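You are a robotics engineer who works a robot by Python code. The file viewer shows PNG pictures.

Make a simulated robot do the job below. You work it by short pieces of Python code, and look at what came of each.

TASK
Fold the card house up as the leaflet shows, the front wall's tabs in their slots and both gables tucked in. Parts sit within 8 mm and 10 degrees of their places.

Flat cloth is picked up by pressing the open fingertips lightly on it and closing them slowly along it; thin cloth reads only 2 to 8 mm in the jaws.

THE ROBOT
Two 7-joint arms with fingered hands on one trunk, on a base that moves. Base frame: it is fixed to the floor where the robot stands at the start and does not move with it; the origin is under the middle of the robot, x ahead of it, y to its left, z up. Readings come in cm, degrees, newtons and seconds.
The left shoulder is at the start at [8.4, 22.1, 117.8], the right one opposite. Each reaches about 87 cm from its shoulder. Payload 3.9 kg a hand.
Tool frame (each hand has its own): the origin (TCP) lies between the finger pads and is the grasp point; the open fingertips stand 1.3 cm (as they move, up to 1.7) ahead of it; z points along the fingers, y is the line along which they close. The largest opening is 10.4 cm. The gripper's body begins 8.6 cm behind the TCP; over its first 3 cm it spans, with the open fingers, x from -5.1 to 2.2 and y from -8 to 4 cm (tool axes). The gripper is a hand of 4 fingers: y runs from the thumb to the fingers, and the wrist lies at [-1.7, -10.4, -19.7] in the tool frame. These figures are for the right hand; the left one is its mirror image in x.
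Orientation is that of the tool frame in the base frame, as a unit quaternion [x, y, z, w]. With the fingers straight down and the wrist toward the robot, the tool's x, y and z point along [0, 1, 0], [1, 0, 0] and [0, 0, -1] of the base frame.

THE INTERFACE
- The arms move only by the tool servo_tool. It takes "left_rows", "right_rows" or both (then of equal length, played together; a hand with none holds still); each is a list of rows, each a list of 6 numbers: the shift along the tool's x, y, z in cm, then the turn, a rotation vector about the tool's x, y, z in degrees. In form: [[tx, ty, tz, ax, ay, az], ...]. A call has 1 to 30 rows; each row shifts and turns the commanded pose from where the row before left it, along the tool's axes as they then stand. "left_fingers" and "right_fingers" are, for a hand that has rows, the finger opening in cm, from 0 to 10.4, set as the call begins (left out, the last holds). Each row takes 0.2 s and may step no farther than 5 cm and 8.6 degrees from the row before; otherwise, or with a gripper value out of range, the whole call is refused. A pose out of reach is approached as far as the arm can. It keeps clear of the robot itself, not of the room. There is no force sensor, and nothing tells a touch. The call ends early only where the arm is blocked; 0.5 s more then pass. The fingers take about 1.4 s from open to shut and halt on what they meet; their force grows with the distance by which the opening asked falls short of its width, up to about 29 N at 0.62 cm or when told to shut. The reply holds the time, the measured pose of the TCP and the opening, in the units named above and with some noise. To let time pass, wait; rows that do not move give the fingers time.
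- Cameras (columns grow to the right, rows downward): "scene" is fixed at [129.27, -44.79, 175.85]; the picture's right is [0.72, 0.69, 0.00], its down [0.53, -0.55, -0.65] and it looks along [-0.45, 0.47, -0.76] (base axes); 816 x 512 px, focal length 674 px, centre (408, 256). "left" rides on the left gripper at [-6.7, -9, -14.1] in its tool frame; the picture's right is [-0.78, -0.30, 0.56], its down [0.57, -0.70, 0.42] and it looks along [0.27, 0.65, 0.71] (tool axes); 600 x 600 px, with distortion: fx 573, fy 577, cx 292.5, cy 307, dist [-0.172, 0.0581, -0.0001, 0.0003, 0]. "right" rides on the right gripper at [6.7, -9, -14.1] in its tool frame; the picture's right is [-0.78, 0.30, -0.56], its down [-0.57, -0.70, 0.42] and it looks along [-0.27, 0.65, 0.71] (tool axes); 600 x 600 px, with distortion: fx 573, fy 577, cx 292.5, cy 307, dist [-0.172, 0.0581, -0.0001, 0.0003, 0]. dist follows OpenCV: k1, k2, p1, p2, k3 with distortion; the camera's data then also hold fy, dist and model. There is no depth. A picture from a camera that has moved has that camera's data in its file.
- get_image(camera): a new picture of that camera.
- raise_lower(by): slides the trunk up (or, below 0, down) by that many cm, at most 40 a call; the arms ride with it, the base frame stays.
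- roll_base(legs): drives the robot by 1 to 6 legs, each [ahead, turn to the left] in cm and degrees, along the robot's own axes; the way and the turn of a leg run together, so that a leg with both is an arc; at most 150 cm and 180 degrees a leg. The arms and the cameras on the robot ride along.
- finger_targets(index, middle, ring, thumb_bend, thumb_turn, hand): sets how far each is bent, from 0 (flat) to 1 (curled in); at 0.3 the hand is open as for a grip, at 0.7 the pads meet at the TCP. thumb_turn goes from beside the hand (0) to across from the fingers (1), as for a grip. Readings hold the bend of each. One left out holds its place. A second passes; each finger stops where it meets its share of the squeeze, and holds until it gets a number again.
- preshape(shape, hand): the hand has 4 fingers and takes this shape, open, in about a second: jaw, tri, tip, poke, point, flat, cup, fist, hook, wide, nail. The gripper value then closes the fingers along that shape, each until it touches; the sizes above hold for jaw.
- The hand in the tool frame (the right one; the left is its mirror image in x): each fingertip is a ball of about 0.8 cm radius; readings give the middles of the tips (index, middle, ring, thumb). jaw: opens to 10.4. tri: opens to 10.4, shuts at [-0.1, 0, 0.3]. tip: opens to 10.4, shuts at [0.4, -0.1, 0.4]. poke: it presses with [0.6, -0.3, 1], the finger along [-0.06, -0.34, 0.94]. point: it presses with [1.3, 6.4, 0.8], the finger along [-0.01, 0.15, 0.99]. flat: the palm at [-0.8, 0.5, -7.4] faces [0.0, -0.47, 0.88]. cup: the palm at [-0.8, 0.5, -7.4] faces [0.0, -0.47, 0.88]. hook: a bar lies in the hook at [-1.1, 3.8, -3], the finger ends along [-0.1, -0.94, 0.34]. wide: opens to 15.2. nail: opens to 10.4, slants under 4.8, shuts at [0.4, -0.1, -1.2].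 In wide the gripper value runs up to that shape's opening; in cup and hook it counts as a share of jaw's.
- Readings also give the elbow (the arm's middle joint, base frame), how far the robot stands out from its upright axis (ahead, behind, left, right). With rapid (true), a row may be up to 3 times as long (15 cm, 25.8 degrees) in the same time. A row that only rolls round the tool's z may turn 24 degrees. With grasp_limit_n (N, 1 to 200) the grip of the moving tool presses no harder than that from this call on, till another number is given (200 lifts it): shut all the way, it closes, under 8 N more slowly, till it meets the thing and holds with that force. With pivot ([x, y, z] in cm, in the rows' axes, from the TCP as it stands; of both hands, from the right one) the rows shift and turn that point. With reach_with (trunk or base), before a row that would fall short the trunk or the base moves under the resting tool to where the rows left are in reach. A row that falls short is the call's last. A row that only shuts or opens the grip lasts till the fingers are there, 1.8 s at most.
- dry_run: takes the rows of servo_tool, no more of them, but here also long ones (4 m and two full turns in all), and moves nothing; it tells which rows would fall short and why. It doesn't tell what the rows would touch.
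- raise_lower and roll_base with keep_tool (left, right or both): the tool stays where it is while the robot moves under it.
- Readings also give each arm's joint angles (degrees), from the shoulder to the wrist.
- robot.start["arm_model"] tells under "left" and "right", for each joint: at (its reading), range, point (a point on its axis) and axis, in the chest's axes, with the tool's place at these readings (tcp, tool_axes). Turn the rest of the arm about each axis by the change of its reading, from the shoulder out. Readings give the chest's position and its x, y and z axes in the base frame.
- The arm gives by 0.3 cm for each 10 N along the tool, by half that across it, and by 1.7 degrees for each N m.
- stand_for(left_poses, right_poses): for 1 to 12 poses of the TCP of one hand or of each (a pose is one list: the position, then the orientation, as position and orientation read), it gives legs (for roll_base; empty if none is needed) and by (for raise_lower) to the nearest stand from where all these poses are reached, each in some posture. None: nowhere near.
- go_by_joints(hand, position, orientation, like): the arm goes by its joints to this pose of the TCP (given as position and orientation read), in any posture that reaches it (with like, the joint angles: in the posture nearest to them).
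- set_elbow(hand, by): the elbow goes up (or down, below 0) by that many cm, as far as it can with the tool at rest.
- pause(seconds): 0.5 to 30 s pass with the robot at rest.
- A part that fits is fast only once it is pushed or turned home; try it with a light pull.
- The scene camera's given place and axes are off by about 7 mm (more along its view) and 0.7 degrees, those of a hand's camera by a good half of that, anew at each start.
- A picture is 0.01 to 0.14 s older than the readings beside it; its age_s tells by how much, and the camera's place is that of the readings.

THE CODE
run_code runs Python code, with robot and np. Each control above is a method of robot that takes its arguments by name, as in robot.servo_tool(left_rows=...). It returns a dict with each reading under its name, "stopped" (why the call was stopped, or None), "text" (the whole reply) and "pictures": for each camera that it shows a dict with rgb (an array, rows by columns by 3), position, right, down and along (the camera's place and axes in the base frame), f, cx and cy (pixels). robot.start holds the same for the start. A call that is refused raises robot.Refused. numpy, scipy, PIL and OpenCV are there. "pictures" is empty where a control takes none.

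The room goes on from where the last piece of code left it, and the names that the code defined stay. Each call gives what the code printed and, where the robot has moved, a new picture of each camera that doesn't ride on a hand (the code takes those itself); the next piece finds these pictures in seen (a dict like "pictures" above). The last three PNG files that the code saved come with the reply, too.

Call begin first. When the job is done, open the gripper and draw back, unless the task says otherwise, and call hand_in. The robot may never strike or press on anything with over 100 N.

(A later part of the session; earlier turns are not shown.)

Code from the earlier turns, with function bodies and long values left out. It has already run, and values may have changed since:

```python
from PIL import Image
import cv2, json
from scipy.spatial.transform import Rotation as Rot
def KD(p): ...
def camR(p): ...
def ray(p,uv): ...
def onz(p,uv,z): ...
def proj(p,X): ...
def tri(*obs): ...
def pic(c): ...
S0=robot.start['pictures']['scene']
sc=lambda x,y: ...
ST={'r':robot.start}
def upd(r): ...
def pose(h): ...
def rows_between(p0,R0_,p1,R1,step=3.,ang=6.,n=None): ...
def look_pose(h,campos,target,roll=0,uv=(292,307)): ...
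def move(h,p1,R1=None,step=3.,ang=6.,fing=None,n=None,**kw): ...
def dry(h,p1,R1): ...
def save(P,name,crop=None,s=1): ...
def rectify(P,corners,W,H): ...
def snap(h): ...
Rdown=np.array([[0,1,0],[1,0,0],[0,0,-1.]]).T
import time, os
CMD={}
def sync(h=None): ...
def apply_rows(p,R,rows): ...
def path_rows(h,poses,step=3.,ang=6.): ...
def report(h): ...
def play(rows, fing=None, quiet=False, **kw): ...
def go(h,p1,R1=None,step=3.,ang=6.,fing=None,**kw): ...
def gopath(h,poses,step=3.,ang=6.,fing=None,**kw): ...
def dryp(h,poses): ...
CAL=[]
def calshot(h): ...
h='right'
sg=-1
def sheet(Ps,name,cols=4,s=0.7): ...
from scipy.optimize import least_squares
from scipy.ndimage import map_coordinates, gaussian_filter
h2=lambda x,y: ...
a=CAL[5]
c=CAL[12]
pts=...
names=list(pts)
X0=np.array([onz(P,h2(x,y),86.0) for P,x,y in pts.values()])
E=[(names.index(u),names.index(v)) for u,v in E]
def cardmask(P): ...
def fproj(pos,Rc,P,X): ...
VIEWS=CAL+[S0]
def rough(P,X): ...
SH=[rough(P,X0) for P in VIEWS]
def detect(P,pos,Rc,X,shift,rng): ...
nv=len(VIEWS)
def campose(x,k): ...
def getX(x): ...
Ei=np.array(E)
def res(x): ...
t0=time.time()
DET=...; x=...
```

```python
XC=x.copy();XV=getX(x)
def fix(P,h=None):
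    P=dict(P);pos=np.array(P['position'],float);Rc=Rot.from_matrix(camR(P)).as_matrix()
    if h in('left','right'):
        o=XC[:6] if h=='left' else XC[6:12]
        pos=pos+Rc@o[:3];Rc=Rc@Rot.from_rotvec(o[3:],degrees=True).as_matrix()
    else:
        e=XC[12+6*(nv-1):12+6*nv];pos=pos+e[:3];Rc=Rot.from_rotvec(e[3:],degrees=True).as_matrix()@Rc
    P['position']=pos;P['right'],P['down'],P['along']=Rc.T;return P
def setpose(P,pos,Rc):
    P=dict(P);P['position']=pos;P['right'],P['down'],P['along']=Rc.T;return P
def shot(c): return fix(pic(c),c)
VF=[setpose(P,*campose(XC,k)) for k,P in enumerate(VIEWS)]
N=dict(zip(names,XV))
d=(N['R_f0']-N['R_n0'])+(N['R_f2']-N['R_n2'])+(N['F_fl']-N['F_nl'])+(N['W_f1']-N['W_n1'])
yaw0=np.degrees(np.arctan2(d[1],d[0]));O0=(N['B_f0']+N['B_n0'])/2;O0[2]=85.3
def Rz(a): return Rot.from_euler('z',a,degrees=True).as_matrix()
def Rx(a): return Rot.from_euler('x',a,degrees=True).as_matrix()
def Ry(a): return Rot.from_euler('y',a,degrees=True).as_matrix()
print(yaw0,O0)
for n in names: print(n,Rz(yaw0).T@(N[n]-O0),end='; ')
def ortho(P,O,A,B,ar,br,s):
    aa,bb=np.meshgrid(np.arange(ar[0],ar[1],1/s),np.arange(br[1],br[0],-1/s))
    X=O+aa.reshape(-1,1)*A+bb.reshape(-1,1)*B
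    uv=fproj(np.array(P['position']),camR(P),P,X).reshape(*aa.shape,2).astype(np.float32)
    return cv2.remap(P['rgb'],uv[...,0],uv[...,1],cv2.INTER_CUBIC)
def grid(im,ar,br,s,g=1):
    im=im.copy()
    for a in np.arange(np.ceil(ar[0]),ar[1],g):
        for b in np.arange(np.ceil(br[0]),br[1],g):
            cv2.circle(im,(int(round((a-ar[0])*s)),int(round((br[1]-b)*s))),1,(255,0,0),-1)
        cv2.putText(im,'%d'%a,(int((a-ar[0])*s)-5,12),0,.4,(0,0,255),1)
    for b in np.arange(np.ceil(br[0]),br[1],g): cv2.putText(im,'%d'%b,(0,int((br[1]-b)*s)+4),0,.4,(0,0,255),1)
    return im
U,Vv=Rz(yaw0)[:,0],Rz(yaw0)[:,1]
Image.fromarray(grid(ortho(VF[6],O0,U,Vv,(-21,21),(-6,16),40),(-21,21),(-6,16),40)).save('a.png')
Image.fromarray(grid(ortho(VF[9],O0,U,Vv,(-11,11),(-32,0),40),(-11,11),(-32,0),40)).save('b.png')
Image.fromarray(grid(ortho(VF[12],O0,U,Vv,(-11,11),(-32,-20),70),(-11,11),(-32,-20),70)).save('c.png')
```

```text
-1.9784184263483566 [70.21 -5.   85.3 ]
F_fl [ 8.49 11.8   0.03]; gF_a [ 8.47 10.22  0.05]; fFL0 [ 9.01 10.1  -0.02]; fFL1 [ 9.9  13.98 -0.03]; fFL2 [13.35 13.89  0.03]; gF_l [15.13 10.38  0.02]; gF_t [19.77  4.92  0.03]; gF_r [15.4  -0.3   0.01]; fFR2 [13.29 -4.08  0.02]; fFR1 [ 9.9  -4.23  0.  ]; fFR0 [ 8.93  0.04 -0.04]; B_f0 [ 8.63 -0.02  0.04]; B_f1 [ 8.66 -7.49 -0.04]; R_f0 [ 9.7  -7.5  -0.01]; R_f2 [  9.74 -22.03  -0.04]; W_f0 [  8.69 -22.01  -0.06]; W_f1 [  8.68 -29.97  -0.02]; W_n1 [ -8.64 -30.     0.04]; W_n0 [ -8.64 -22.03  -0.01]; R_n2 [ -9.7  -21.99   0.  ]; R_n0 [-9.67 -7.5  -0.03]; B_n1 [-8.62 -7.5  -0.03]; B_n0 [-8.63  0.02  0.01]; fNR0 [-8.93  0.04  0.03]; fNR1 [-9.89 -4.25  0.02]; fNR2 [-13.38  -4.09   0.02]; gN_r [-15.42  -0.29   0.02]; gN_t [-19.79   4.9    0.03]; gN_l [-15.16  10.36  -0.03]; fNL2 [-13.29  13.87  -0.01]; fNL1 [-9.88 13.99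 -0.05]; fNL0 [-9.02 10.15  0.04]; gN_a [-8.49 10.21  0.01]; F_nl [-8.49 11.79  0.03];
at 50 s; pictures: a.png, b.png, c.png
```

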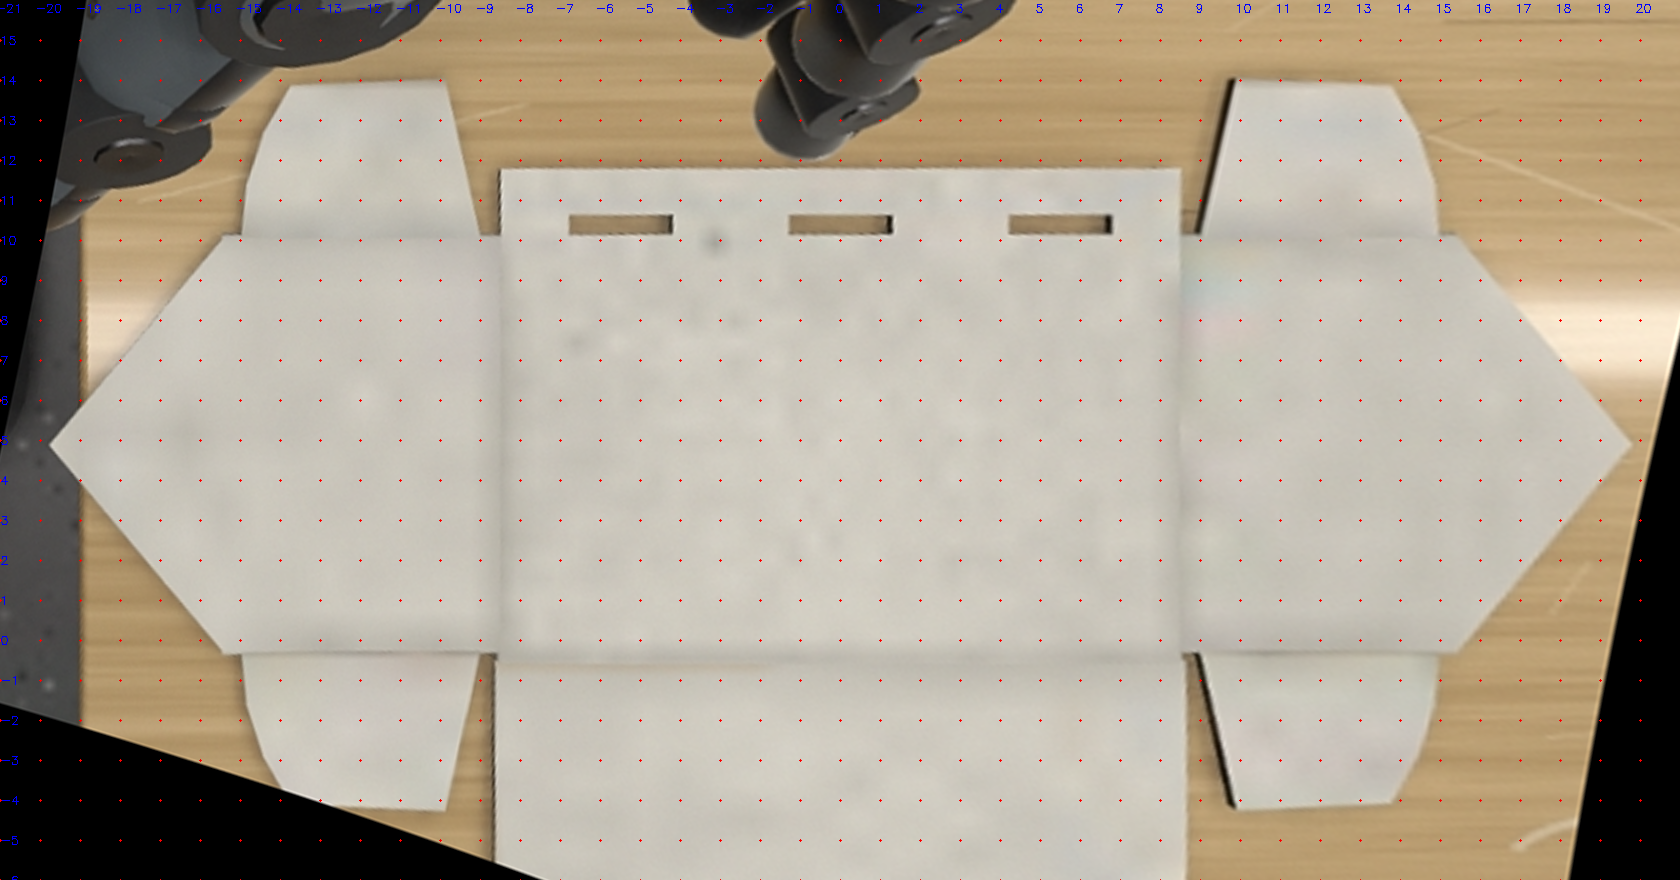

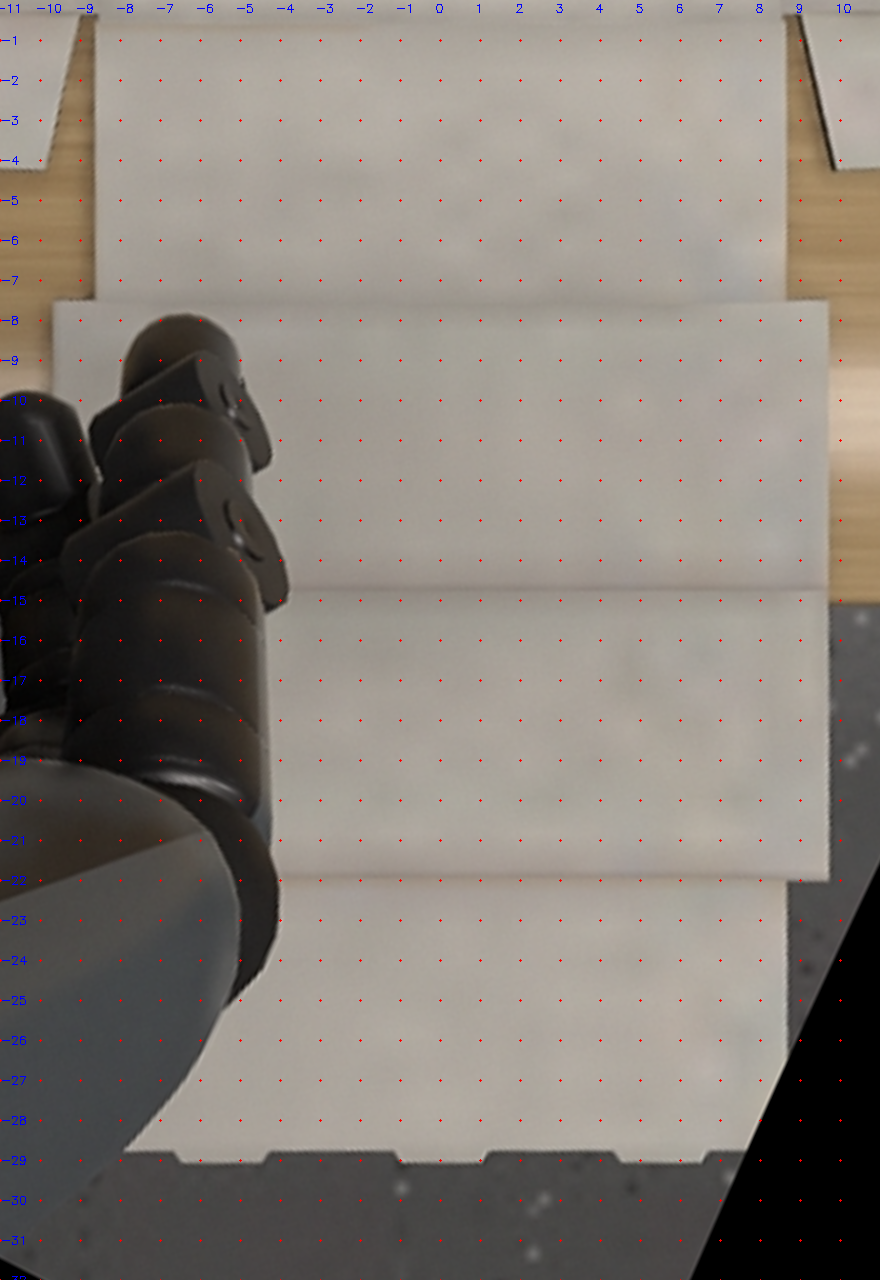

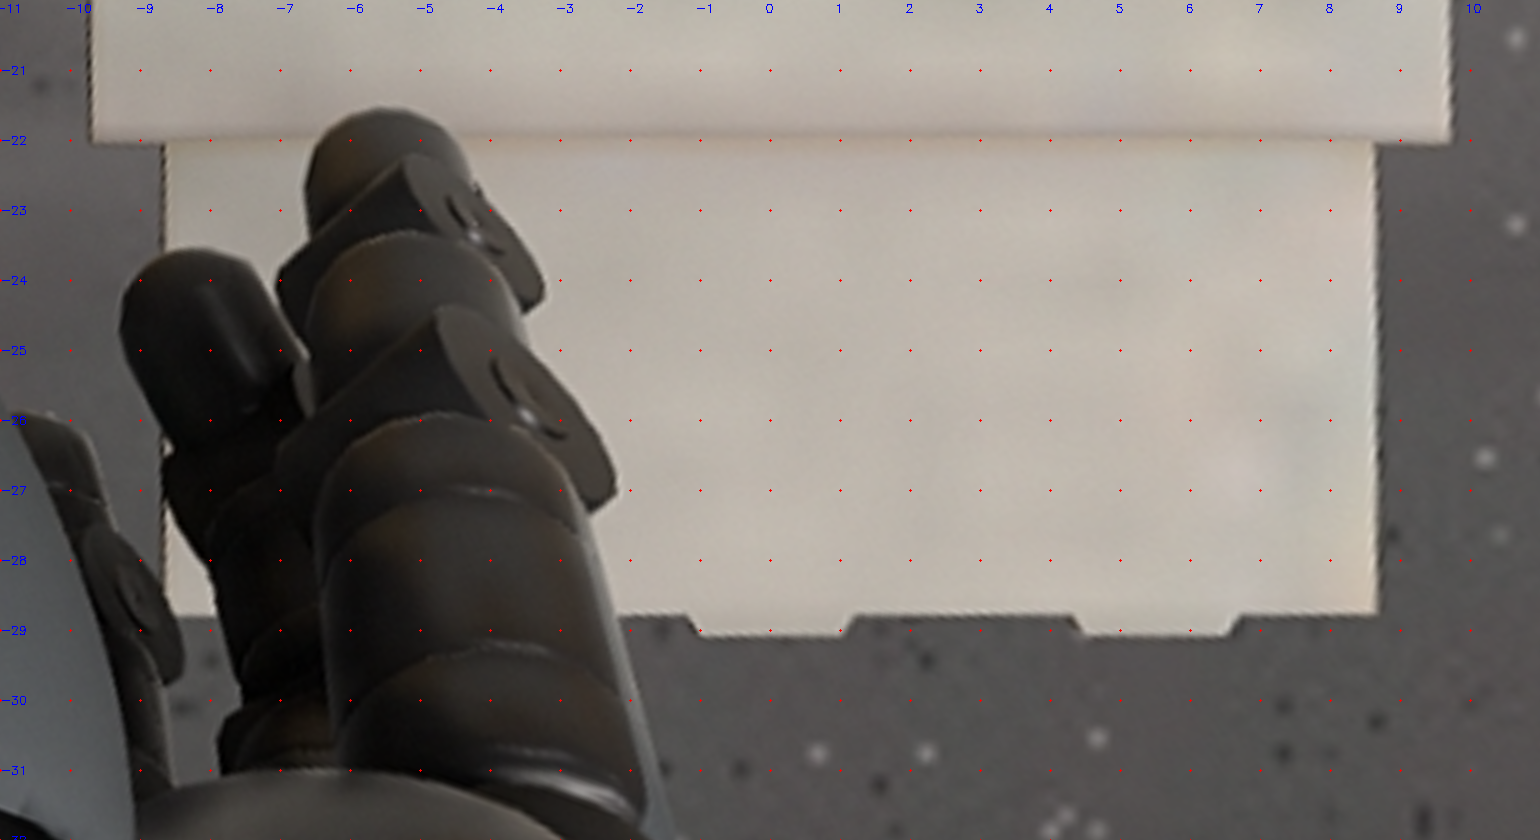

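```python
CMD['left']=(CMD['left'][0]+[.25,.07,0],CMD['left'][1]);CMD['right']=(CMD['right'][0]+[.14,.05,-.14],CMD['right'][1])
AM=robot.start['arm_model']
def chest():
    r=ST['r'];return np.array(r['chest position'],float),np.array(r['chest axes'],float).T
def rodr(a,t):
    K=np.array([[0,-a[2],a[1]],[a[2],0,-a[0]],[-a[1],a[0],0]]);return np.eye(3)+np.sin(t)*K+(1-np.cos(t))*K@K
for h in AM:
    m=AM[h];m['A']=np.array(m['axis'])/np.linalg.norm(m['axis'],axis=1,keepdims=True);m['P']=np.array(m['point']);m['Rt']=Rot.from_matrix(np.array(m['tool_axes']).T).as_matrix()
def fk(h,q,ch=None):
    m=AM[h];t,R=ch if ch is not None else chest();pts=[];ax=[]
    for i in range(7):
        pts.append(R@m['P'][i]+t);ax.append(R@m['A'][i])
        Ri=rodr(m['A'][i],np.radians(q[i]-m['at'][i]));t=t+R@(m['P'][i]-Ri@m['P'][i]);R=R@Ri
    return R@np.array(m['tcp'])+t,R@m['Rt'],np.array(pts),np.array(ax)
def ik(h,p,R,q0,ch=None,it=60,center=0.02):
    q=np.array(q0,float);rg=np.array(AM[h]['range']);mid=rg.mean(1);half=(rg[:,1]-rg[:,0])/2
    for k in range(it):
        pc,Rc,P,A=fk(h,q,ch);e=np.r_[p-pc,20*Rot.from_matrix(R@Rc.T).as_rotvec()]
        J=np.r_[np.cross(A,pc-P).T,20*A.T];Ji=J.T@np.linalg.inv(J@J.T+.5*np.eye(6))
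        g=-((q-mid)/half)**5*center*(k<it-10)*10
        dq=np.degrees(Ji@e+(np.eye(7)-Ji@J)@g);dq*=min(1,15/max(1e-9,abs(dq).max()))
        q=np.clip(q+dq,rg[:,0],rg[:,1])
    return q,np.linalg.norm(e)
for h in AM:
    p,R,P,A=fk(h,ST['r'][h+'_joint angles']);print(p,pose(h)[0],P[3],ST['r'][h+'_elbow'])
for h in ('left','right'):
    r=upd(robot.preshape(shape='poke',hand=h));print(h,r[h+'_fingertips'],r[h+'_bend'],r[h+'_grip_width'])
go('right',[68,-18,108],Rdown)
p,R=look_pose('left',np.array([58,22,118.]),[66,-18,116],-60,(420,230));print(dryp('left',[(p,R)])[:200],p)
```

```text
[ 62.26  28.13 113.79] [ 62.18  28.07 113.83] [ 26.92  50.4  119.34] [26.91, 50.58, 119.42]
[ 60.22 -35.76 113.84] [ 60.21 -35.88 113.8 ] [ 18.44 -50.42 124.08] [18.37, -50.28, 124.01]
left [[-0.55, -0.57, 0.09], [1.13, -0.33, -4.4], [3.01, -0.65, -4.88], [-1.69, 0.19, -3.37]] [0.73, 0.92, 0.92, 1.0, 0.85] 0.0
right [[0.69, 0.54, 0.53], [-0.99, -0.18, -4.39], [-2.99, -0.68, -4.97], [1.18, 0.0, -3.68]] [0.7, 0.91, 0.93, 1.0, 0.94] 0.0
right at [ 68.01 -18.39 107.83] meas-cmd [ 0.01 -0.39 -0.17] rot [-0.08  0.41 -0.32] w 0.0 J [-44, 139, 52, 121, 85, -50, 71] t 55.0
every row is in reach
left fingertips at the last pose, as now bent (base frame): [[58.2, 5.1, 111.7], [60.0, 9.5, 109.7], [59.9, 10.5, 107.8], [59.9, 9.1, 111.4]] [ 58.2   5.4 111. ]
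at 55 s; pictures: scene
```

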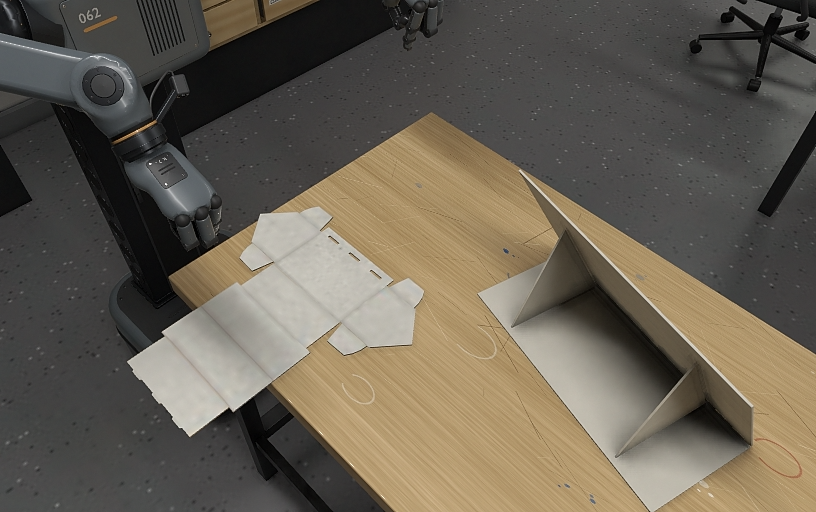

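```python
p,R=look_pose('left',np.array([60,24,116.]),[64,-18,116],-60,(420,230))
go('left',p,R)
def handview(P):
    p,R=pose('right');ar=(-16,12);br=(-4,24)
    return grid(ortho(P,p,R[:,1],-R[:,2],ar,br,22),ar,br,22,2)
ims=[]
for sh,f in (('poke',None),('point',None),('jaw',4),('jaw',0),('nail',3),('nail',0)):
    r=upd(robot.preshape(shape=sh,hand='right'))
    if f is not None: play({'right':[[0]*6]},{'right':f},quiet=True)
    r=upd(robot.pause(seconds=0.5))
    print(sh,f,r['right_fingertips'],r['right_bend'],r['right_grip_width'])
    ims.append(handview(shot('left')))
Image.fromarray(np.vstack([np.hstack(ims[:3]),np.hstack(ims[3:])])).save('a.png')
print(r['left_fingertips'])
```

```text
left at [ 58.55   6.95 109.67] meas-cmd [ 0.02 -0.19 -0.13] rot [-0.02  0.17 -0.03] w 0.0 J [15, 39, -2, 115, 123, -67, 41] t 59.0
poke None [[0.66, -0.02, 0.29], [-1.11, -0.29, -4.53], [-3.03, -0.68, -5.38], [0.67, -0.26, -3.93]] [0.71, 0.93, 0.95, 1.0, 1.0] 0.0
point None [[1.19, 5.97, 0.21], [-1.09, -0.71, -5.62], [-3.01, -1.05, -6.13], [1.8, 2.95, -2.57]] [0.29, 1.0, 1.0, 1.0, 0.87] 0.0
jaw 4 [[0.92, 2.81, 0.45], [-1.11, 2.83, 0.37], [-3.22, 2.94, 0.08], [0.04, -2.93, 0.25]] [0.54, 0.55, 0.54, 0.54, 1.0] 3.98
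jaw 0 [[0.68, 0.44, 0.44], [-1.09, 0.28, 0.34], [-2.94, 0.38, -0.1], [-0.24, -0.24, 0.06]] [0.71, 0.71, 0.71, 0.7, 1.0] 0.0
nail 3 [[0.8, 2.27, -1.25], [-1.1, -0.35, -4.56], [-3.01, -0.67, -5.43], [0.1, -2.39, -1.28]] [0.71, 0.93, 0.95, 0.5, 1.0] 3.03
nail 0 [[0.62, -0.03, -1.43], [-1.13, -0.31, -4.99], [-3.01, -0.75, -5.77], [-0.19, -0.42, -1.55]] [0.78, 0.95, 0.98, 0.58, 1.0] 0.0
[[-0.66, -0.04, 0.35], [1.08, -0.29, -4.47], [3.02, -0.74, -5.36], [-0.68, -0.35, -4.06]]
at 81 s; pictures: scene, a.png
```

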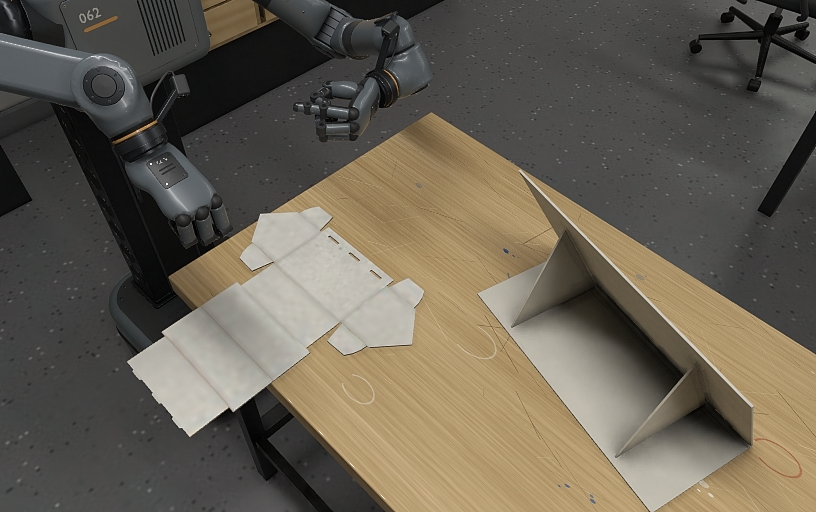

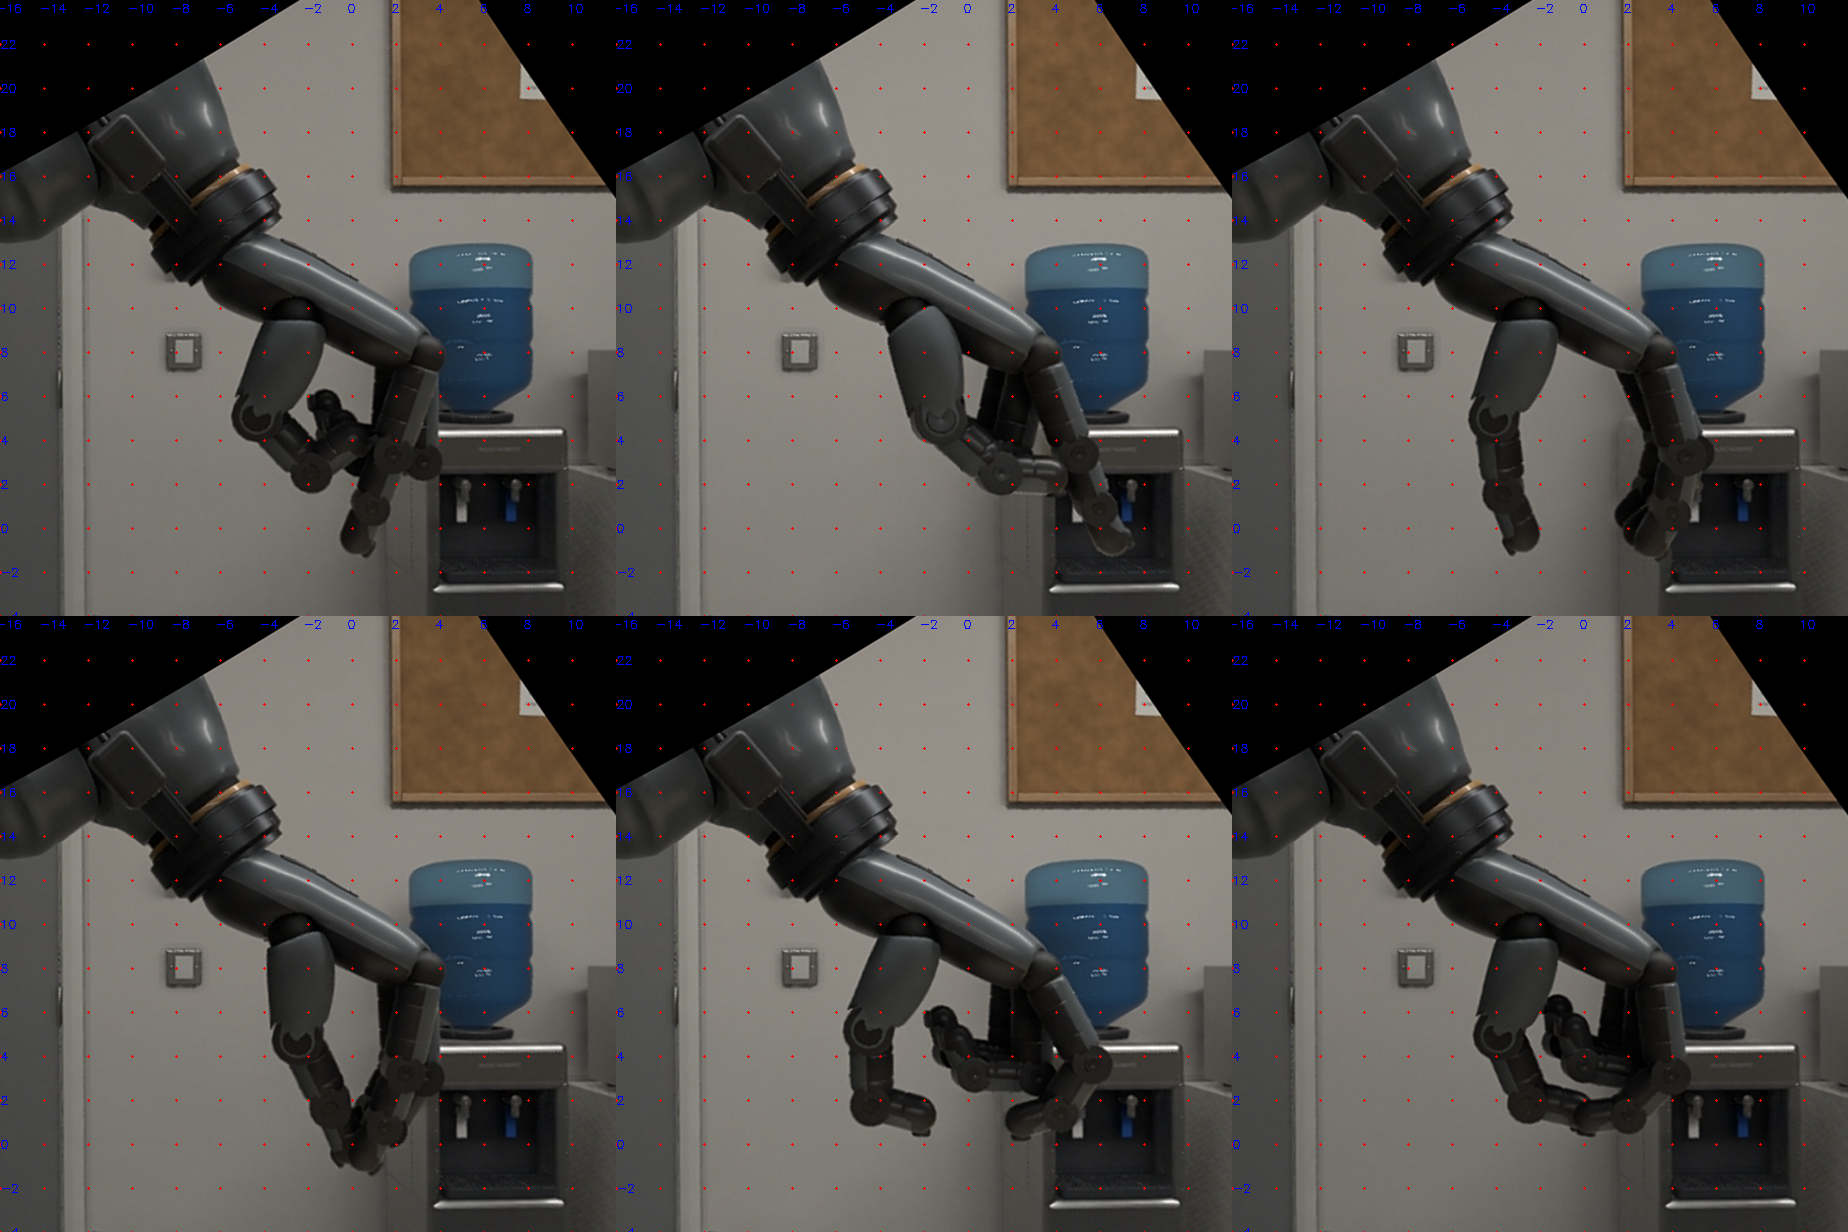

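```python
CARD={'O':O0+Rz(yaw0)@np.array([0,-0.55,0]),'yaw':yaw0}   # origin: middle of crease 1, card top
def W(u,v,w): return CARD['O']+Rz(CARD['yaw'])@np.array([u,v,w],float)
def Dv(u,v,w): return Rz(CARD['yaw'])@np.array([u,v,w],float)
def toC(X): return (np.array(X)-CARD['O'])@Rz(CARD['yaw'])
def RT(z,y):
    z=Dv(*z);z/=np.linalg.norm(z);y=Dv(*y);y-=z*(y@z);y/=np.linalg.norm(y);return np.array([np.cross(y,z),y,z]).T
def tips(h): return np.array(ST['r'][h+'_fingertips'])
def tipsC(h,cmd=False):
    p,R=CMD[h] if cmd else pose(h);return toC(p+tips(h)@R.T)
sd=lambda a:np.sin(np.radians(a));cd=lambda a:np.cos(np.radians(a))
robot.preshape(shape='point',hand='right');upd(robot.pause(seconds=.5))
go('right',[62,-40,110],Rdown)
RL=RT((0,-sd(25),-cd(25)),(0,-1,0));tl=np.array([-0.66,-0.04,0.35])
ps=[(W(-3,7,10)-RL@tl,RL),(W(-3,7,1.6)-RL@tl,RL)]
print(dryp('left',ps))
gopath('left',ps)
print(tipsC('left'))
for w in np.arange(1.3,0.55,-0.1):
    go('left',W(-3,7,w)-RL@tl,quiet=True);print('%.1f'%w,tips('left')[0],tipsC('left')[0],ST['r']['left_bend'],ST['r']['left_joint angles'])
    if np.linalg.norm(tips('left')[0]-tl)>0.25: break
```

```text
right at [ 62.04 -40.04 110.19] meas-cmd [ 0.04 -0.04  0.19] rot [ 0.    0.32 -0.16] w 0.0 J [-40, 99, 52, 122, 88, -64, 33] t 87.5
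every row is in reach
left fingertips at the last pose, as now bent (base frame): [[67.4, 1.5, 86.9], [69.3, 3.7, 91.2], [71.2, 4.4, 91.8], [67.6, 3.7, 90.7]]
left at [67.94  1.66 87.21] meas-cmd [-0.16  0.03 -0.02] rot [-0.07  0.26  0.51] w 0.0 J [32, 26, -22, 90, 90, -76, -58] t 92.1
[[-3.16  7.01  1.58]
 [-1.42  9.3   5.83]
 [ 0.51 10.1   6.44]
 [-3.18  9.16  5.44]]
1.3 [-0.66 -0.04  0.35] [-3.06  6.99  1.26] [0.71, 0.93, 0.95, 1.0, 1.0] [32.1, 25.9, -21.8, 90.0, 90.4, -75.3, -58.9]
1.2 [-0.66 -0.04  0.35] [-2.98  7.01  1.12] [0.71, 0.93, 0.95, 1.0, 1.0] [32.2, 25.9, -21.8, 89.8, 90.4, -75.3, -59.1]
1.1 [-0.66 -0.04  0.35] [-3.04  6.97  1.01] [0.71, 0.93, 0.95, 1.0, 1.0] [32.1, 25.8, -21.9, 89.6, 90.4, -75.2, -59.3]
1.0 [-0.66 -0.04  0.35] [-2.98  6.9   0.95] [0.71, 0.93, 0.95, 1.0, 1.0] [32.1, 25.7, -21.9, 89.4, 90.3, -75.2, -59.5]
0.9 [-0.66 -0.04  0.35] [-2.98  6.9   0.92] [0.71, 0.93, 0.95, 1.0, 1.0] [32.1, 25.7, -21.9, 89.4, 90.3, -75.2, -59.5]
0.8 [-0.66 -0.04  0.35] [-2.96  6.97  0.76] [0.71, 0.93, 0.95, 1.0, 1.0] [32.1, 25.6, -22.0, 89.2, 90.3, -75.1, -59.7]
0.7 [-0.66 -0.04  0.35] [-2.96  6.98  0.61] [0.71, 0.93, 0.95, 1.0, 1.0] [32.1, 25.6, -22.0, 89.0, 90.3, -75.1, -59.8]
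0.6 [-0.66 -0.04  0.35] [-2.96  6.97  0.56] [0.71, 0.93, 0.95, 1.0, 1.0] [32.1, 25.5, -22.0, 88.9, 90.3, -75.1, -59.9]
at 96 s; pictures: scene
```

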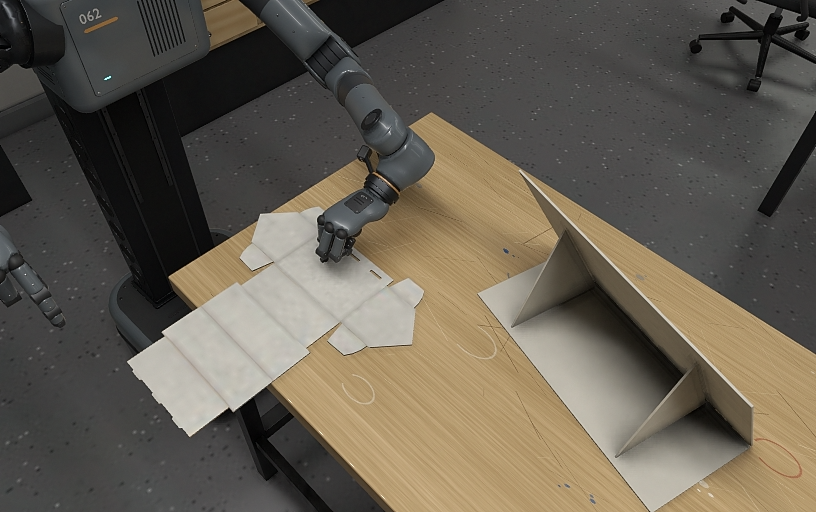

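```python
def fkC(h):
    p,R,_,_=fk(h,ST['r'][h+'_joint angles']);return toC(p+tips(h)@R.T)
L=shot('left');save(L,'a.png',s=2)
for w in np.arange(0.5,0.05,-0.1):
    go('left',W(-3,7,w)-RL@tl,quiet=True);print('%.1f'%w,tips('left')[0],tipsC('left')[0],fkC('left')[0],ST['r']['left_bend'],ST['r']['left_joint angles'])
    if np.linalg.norm(tips('left')[0]-tl)>0.08: break
L=shot('left');save(L,'b.png',s=2)
```

```text
0.5 [-0.66 -0.04  0.35] [-2.96  6.82  0.59] [-3.04  6.93  0.57] [0.71, 0.93, 0.95, 1.0, 1.0] [32.1, 25.5, -22.0, 88.8, 90.3, -75.1, -60.0]
0.4 [-0.66 -0.04  0.35] [-2.96  6.83  0.6 ] [-3.08  6.9   0.61] [0.71, 0.93, 0.95, 1.0, 1.0] [32.1, 25.5, -22.0, 88.8, 90.4, -75.1, -60.1]
0.3 [-0.66 -0.04  0.35] [-2.97  6.81  0.63] [-2.9   7.1   0.58] [0.71, 0.93, 0.95, 1.0, 1.0] [32.1, 25.5, -21.9, 88.6, 90.5, -75.0, -60.2]
0.2 [-0.66 -0.04  0.35] [-2.97  6.77  0.64] [-2.87  6.95  0.69] [0.71, 0.93, 0.95, 1.0, 1.0] [32.2, 25.4, -21.9, 88.6, 90.5, -75.0, -60.2]
0.1 [-0.66 -0.04  0.35] [-2.98  6.77  0.62] [-2.9   6.99  0.63] [0.71, 0.93, 0.95, 1.0, 1.0] [32.1, 25.4, -21.9, 88.6, 90.5, -74.9, -60.2]
at 99 s; pictures: scene, a.png, b.png
```

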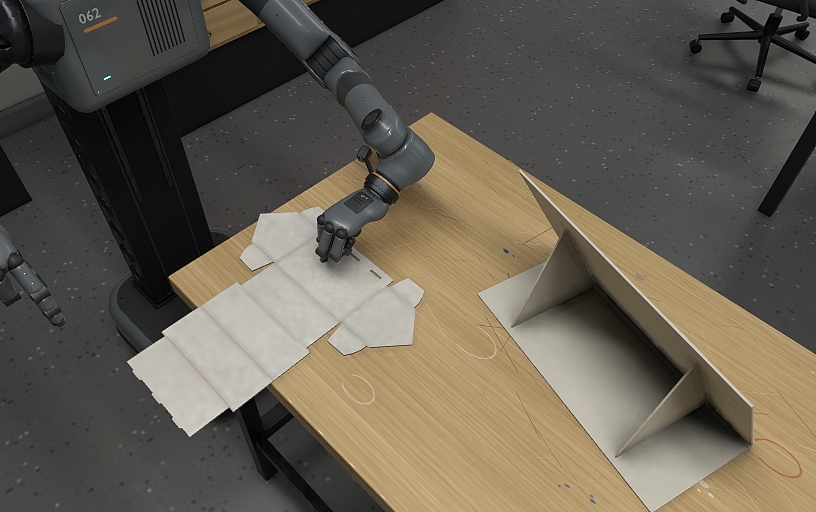

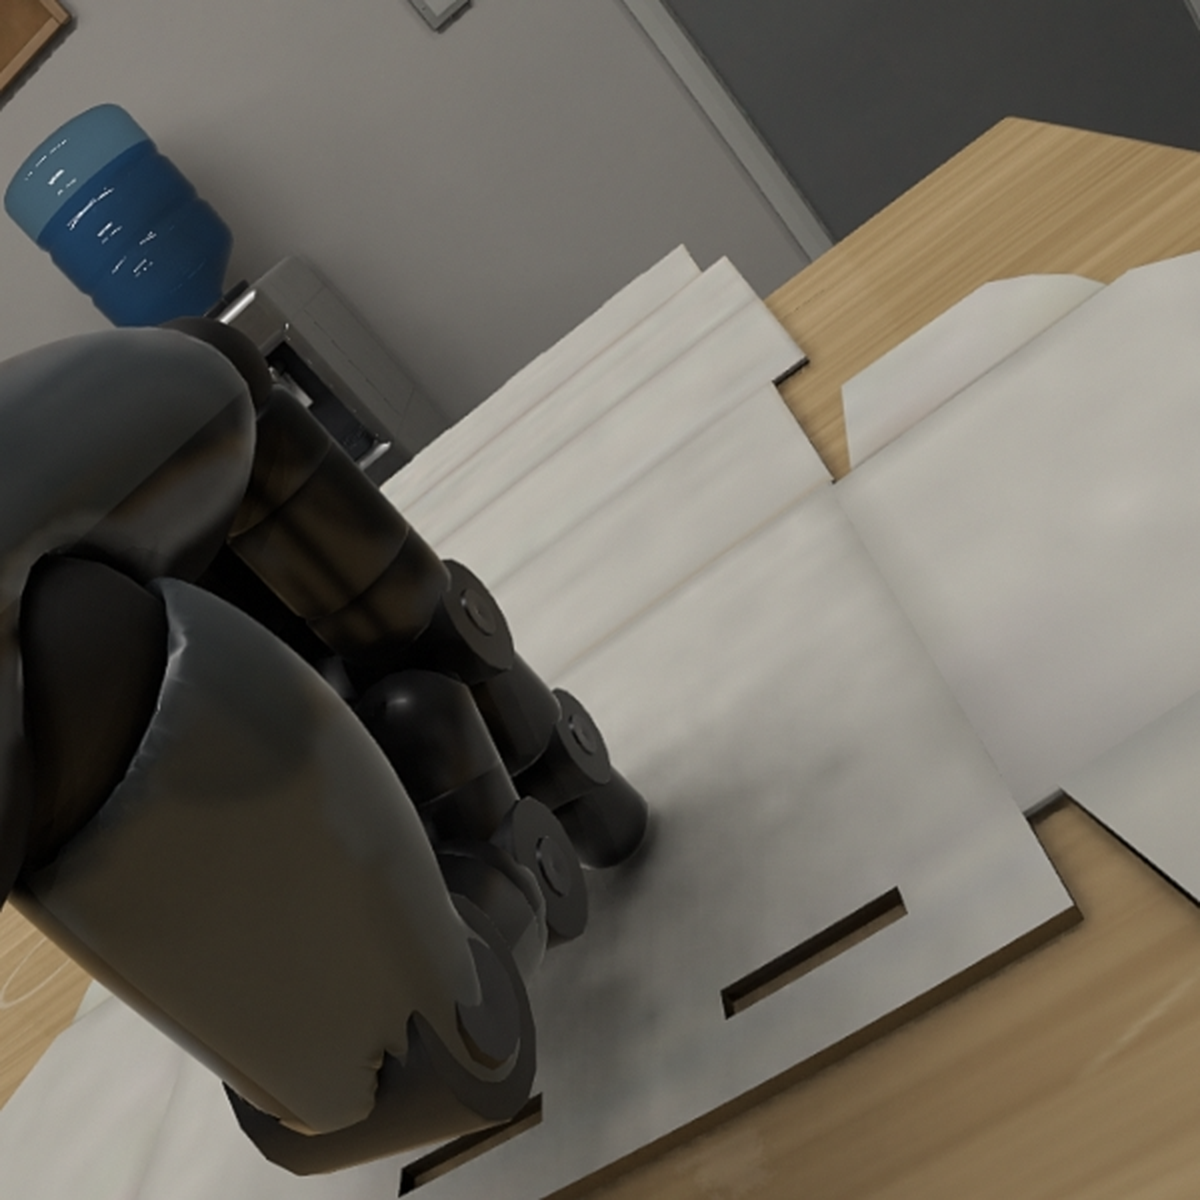

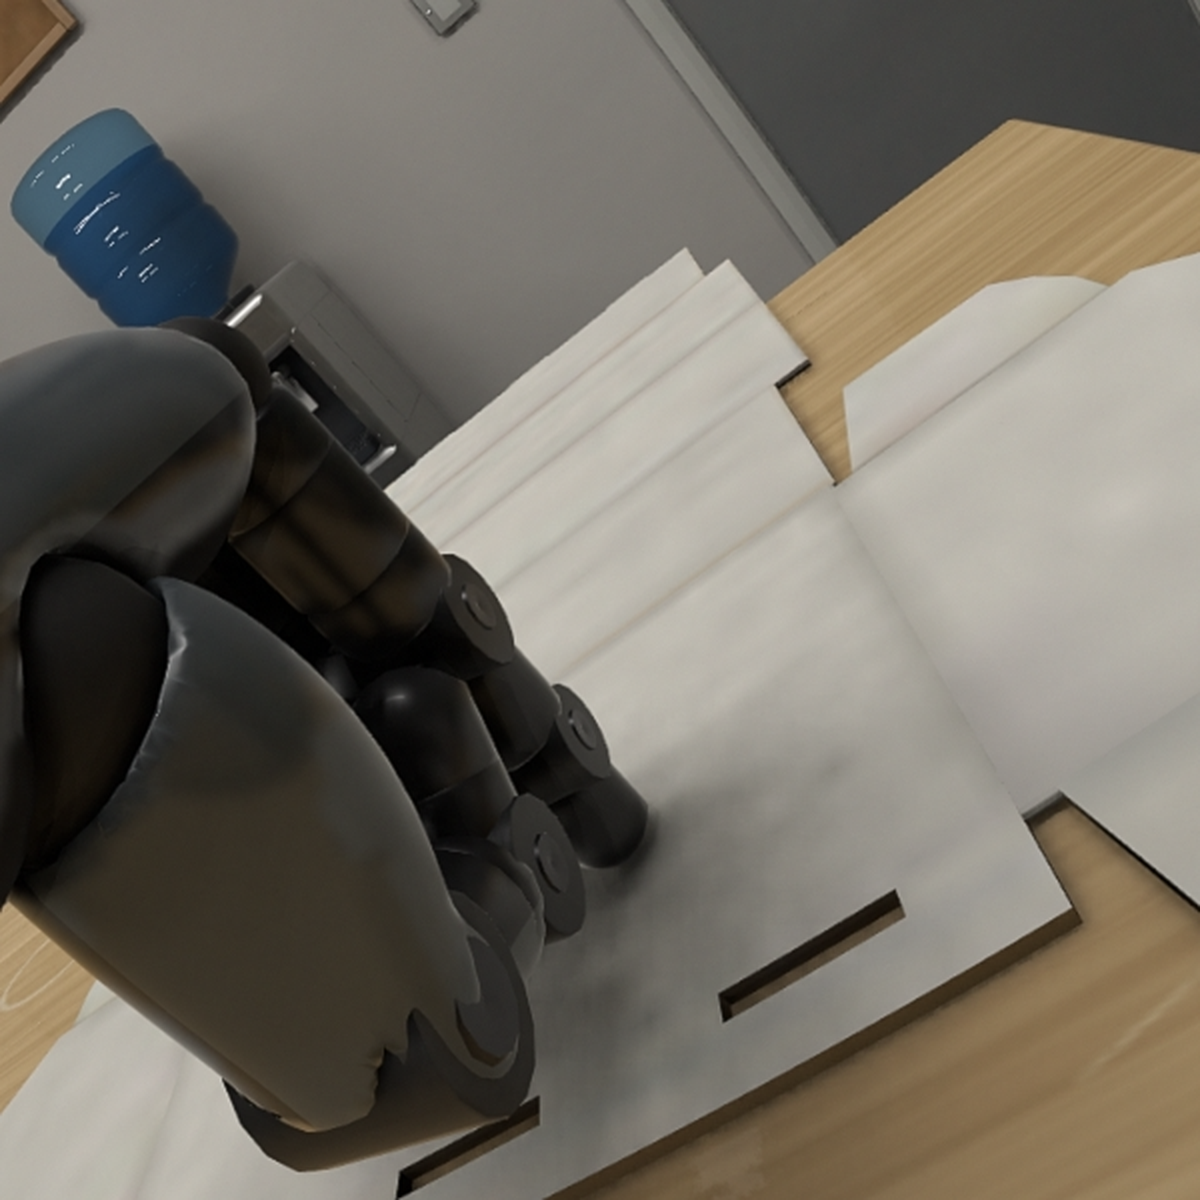

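```python
go('left',W(-3,7,0.3)-RL@tl)
tr=np.array([1.19,5.97,0.21])
RR=RT((0,cd(30),sd(30)),(1,0,0))
ps=[(W(0,-38,12)-RR@tr,RR),(W(0,-36,-6)-RR@tr,RR),(W(0,-18,-4)-RR@tr,RR)]
print(dryp('right',ps))
q=ST['r']['right_joint angles']
for p,R in ps:
    q,e=ik('right',p,R,q);print(q,e,toC(fk('right',q)[2][[3,5]]))
```

```text
left at [68.17  1.5  86.18] meas-cmd [ 0.07 -0.13  0.25] rot [-0.29  0.35  0.38] w 0.0 J [32, 26, -22, 89, 90, -75, -60] t 99.4
right hand would fall short: row 13, 14, 15, 16, 17, 18, 19 (row 13: the arm is stretched; short by 0.6 cm and 0.0 degrees; another posture of the arm reaches the last pose; with reach_with the robot looks for a place from which the rows are in reach)
right fingertips at the last pose, as now bent (base frame): [[69.9, -23.9, 81.2], [62.7, -27.3, 76.4], [62.4, -26.9, 74.4], [66.5, -26.4, 80.5]]
[ 11.32  22.28  47.38  68.46 120.46 -92.86  23.15] 2.544405106649728e-14 [[-42.16 -30.82   6.68]
 [-16.42 -53.76  -0.42]]
[  27.86   33.81   67.72    8.46   87.55 -107.87  -14.7 ] 3.8288835848954204 [[-35.47 -35.12  12.88]
 [-20.29 -50.14 -15.2 ]]
[ 170.    147.    144.65   55.9  -164.    -74.18  -30.92] 27.4830675975506 [[-50.41 -43.28  22.71]
 [-36.27 -54.26  -6.92]]
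at 99 s; pictures: scene
```

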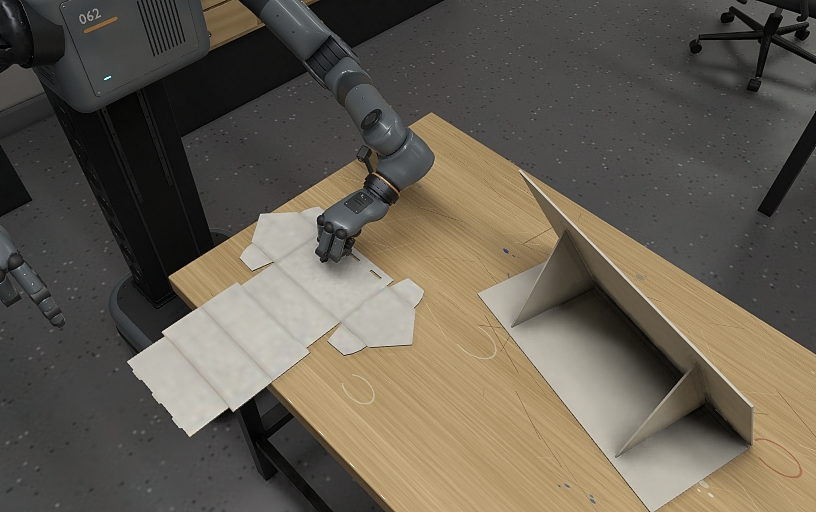

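```python
def RRf(yaw,up): return RT((sd(yaw)*cd(up),cd(yaw)*cd(up),sd(up)),(cd(yaw),-sd(yaw),0))
RR=RRf(25,30)
ps=[(W(-14,-24,12)-RR@tr,RR),(W(-14,-23,-4)-RR@tr,RR),(W(-3,-21,-4)-RR@tr,RR),(W(-3,-18,-2)-RR@tr,RR)]
t=dryp('right',ps);print(t)
if t.startswith('every'):
    gopath('right',ps[:1]);gopath('right',ps[1:],step=2)
    print(ST['r']['right_elbow'],ST['r']['chest position']);report('left')
    save(shot('right'),'a.png',s=2)
```

```text
every row is in reach
right fingertips at the last pose, as now bent (base frame): [[66.7, -23.9, 83.3], [58.8, -24.0, 78.4], [58.7, -23.4, 76.5], [62.6, -24.7, 82.5]]
right at [ 50.27 -25.85  96.12] meas-cmd [ 0.03  0.13 -0.04] rot [-0.22 -0.03  0.02] w 0.0 J [-40, 4, 19, 124, 139, -51, -2] t 104.0
right at [ 61.48 -20.32  82.13] meas-cmd [ 0.04  0.04 -0.03] rot [-0.22 -0.03  0.02] w 0.0 J [-12, -3, 19, 84, 134, -60, -20] t 108.0
[15.39, -21.91, 88.21] [11.96, -0.02, 117.23]
left at [68.17  1.69 86.08] meas-cmd [0.07 0.06 0.15] rot [-0.18  0.35  0.38] w 0.0 J [32, 25, -22, 89, 90, -75, -60] t 108.0
at 108 s; pictures: scene, a.png
```

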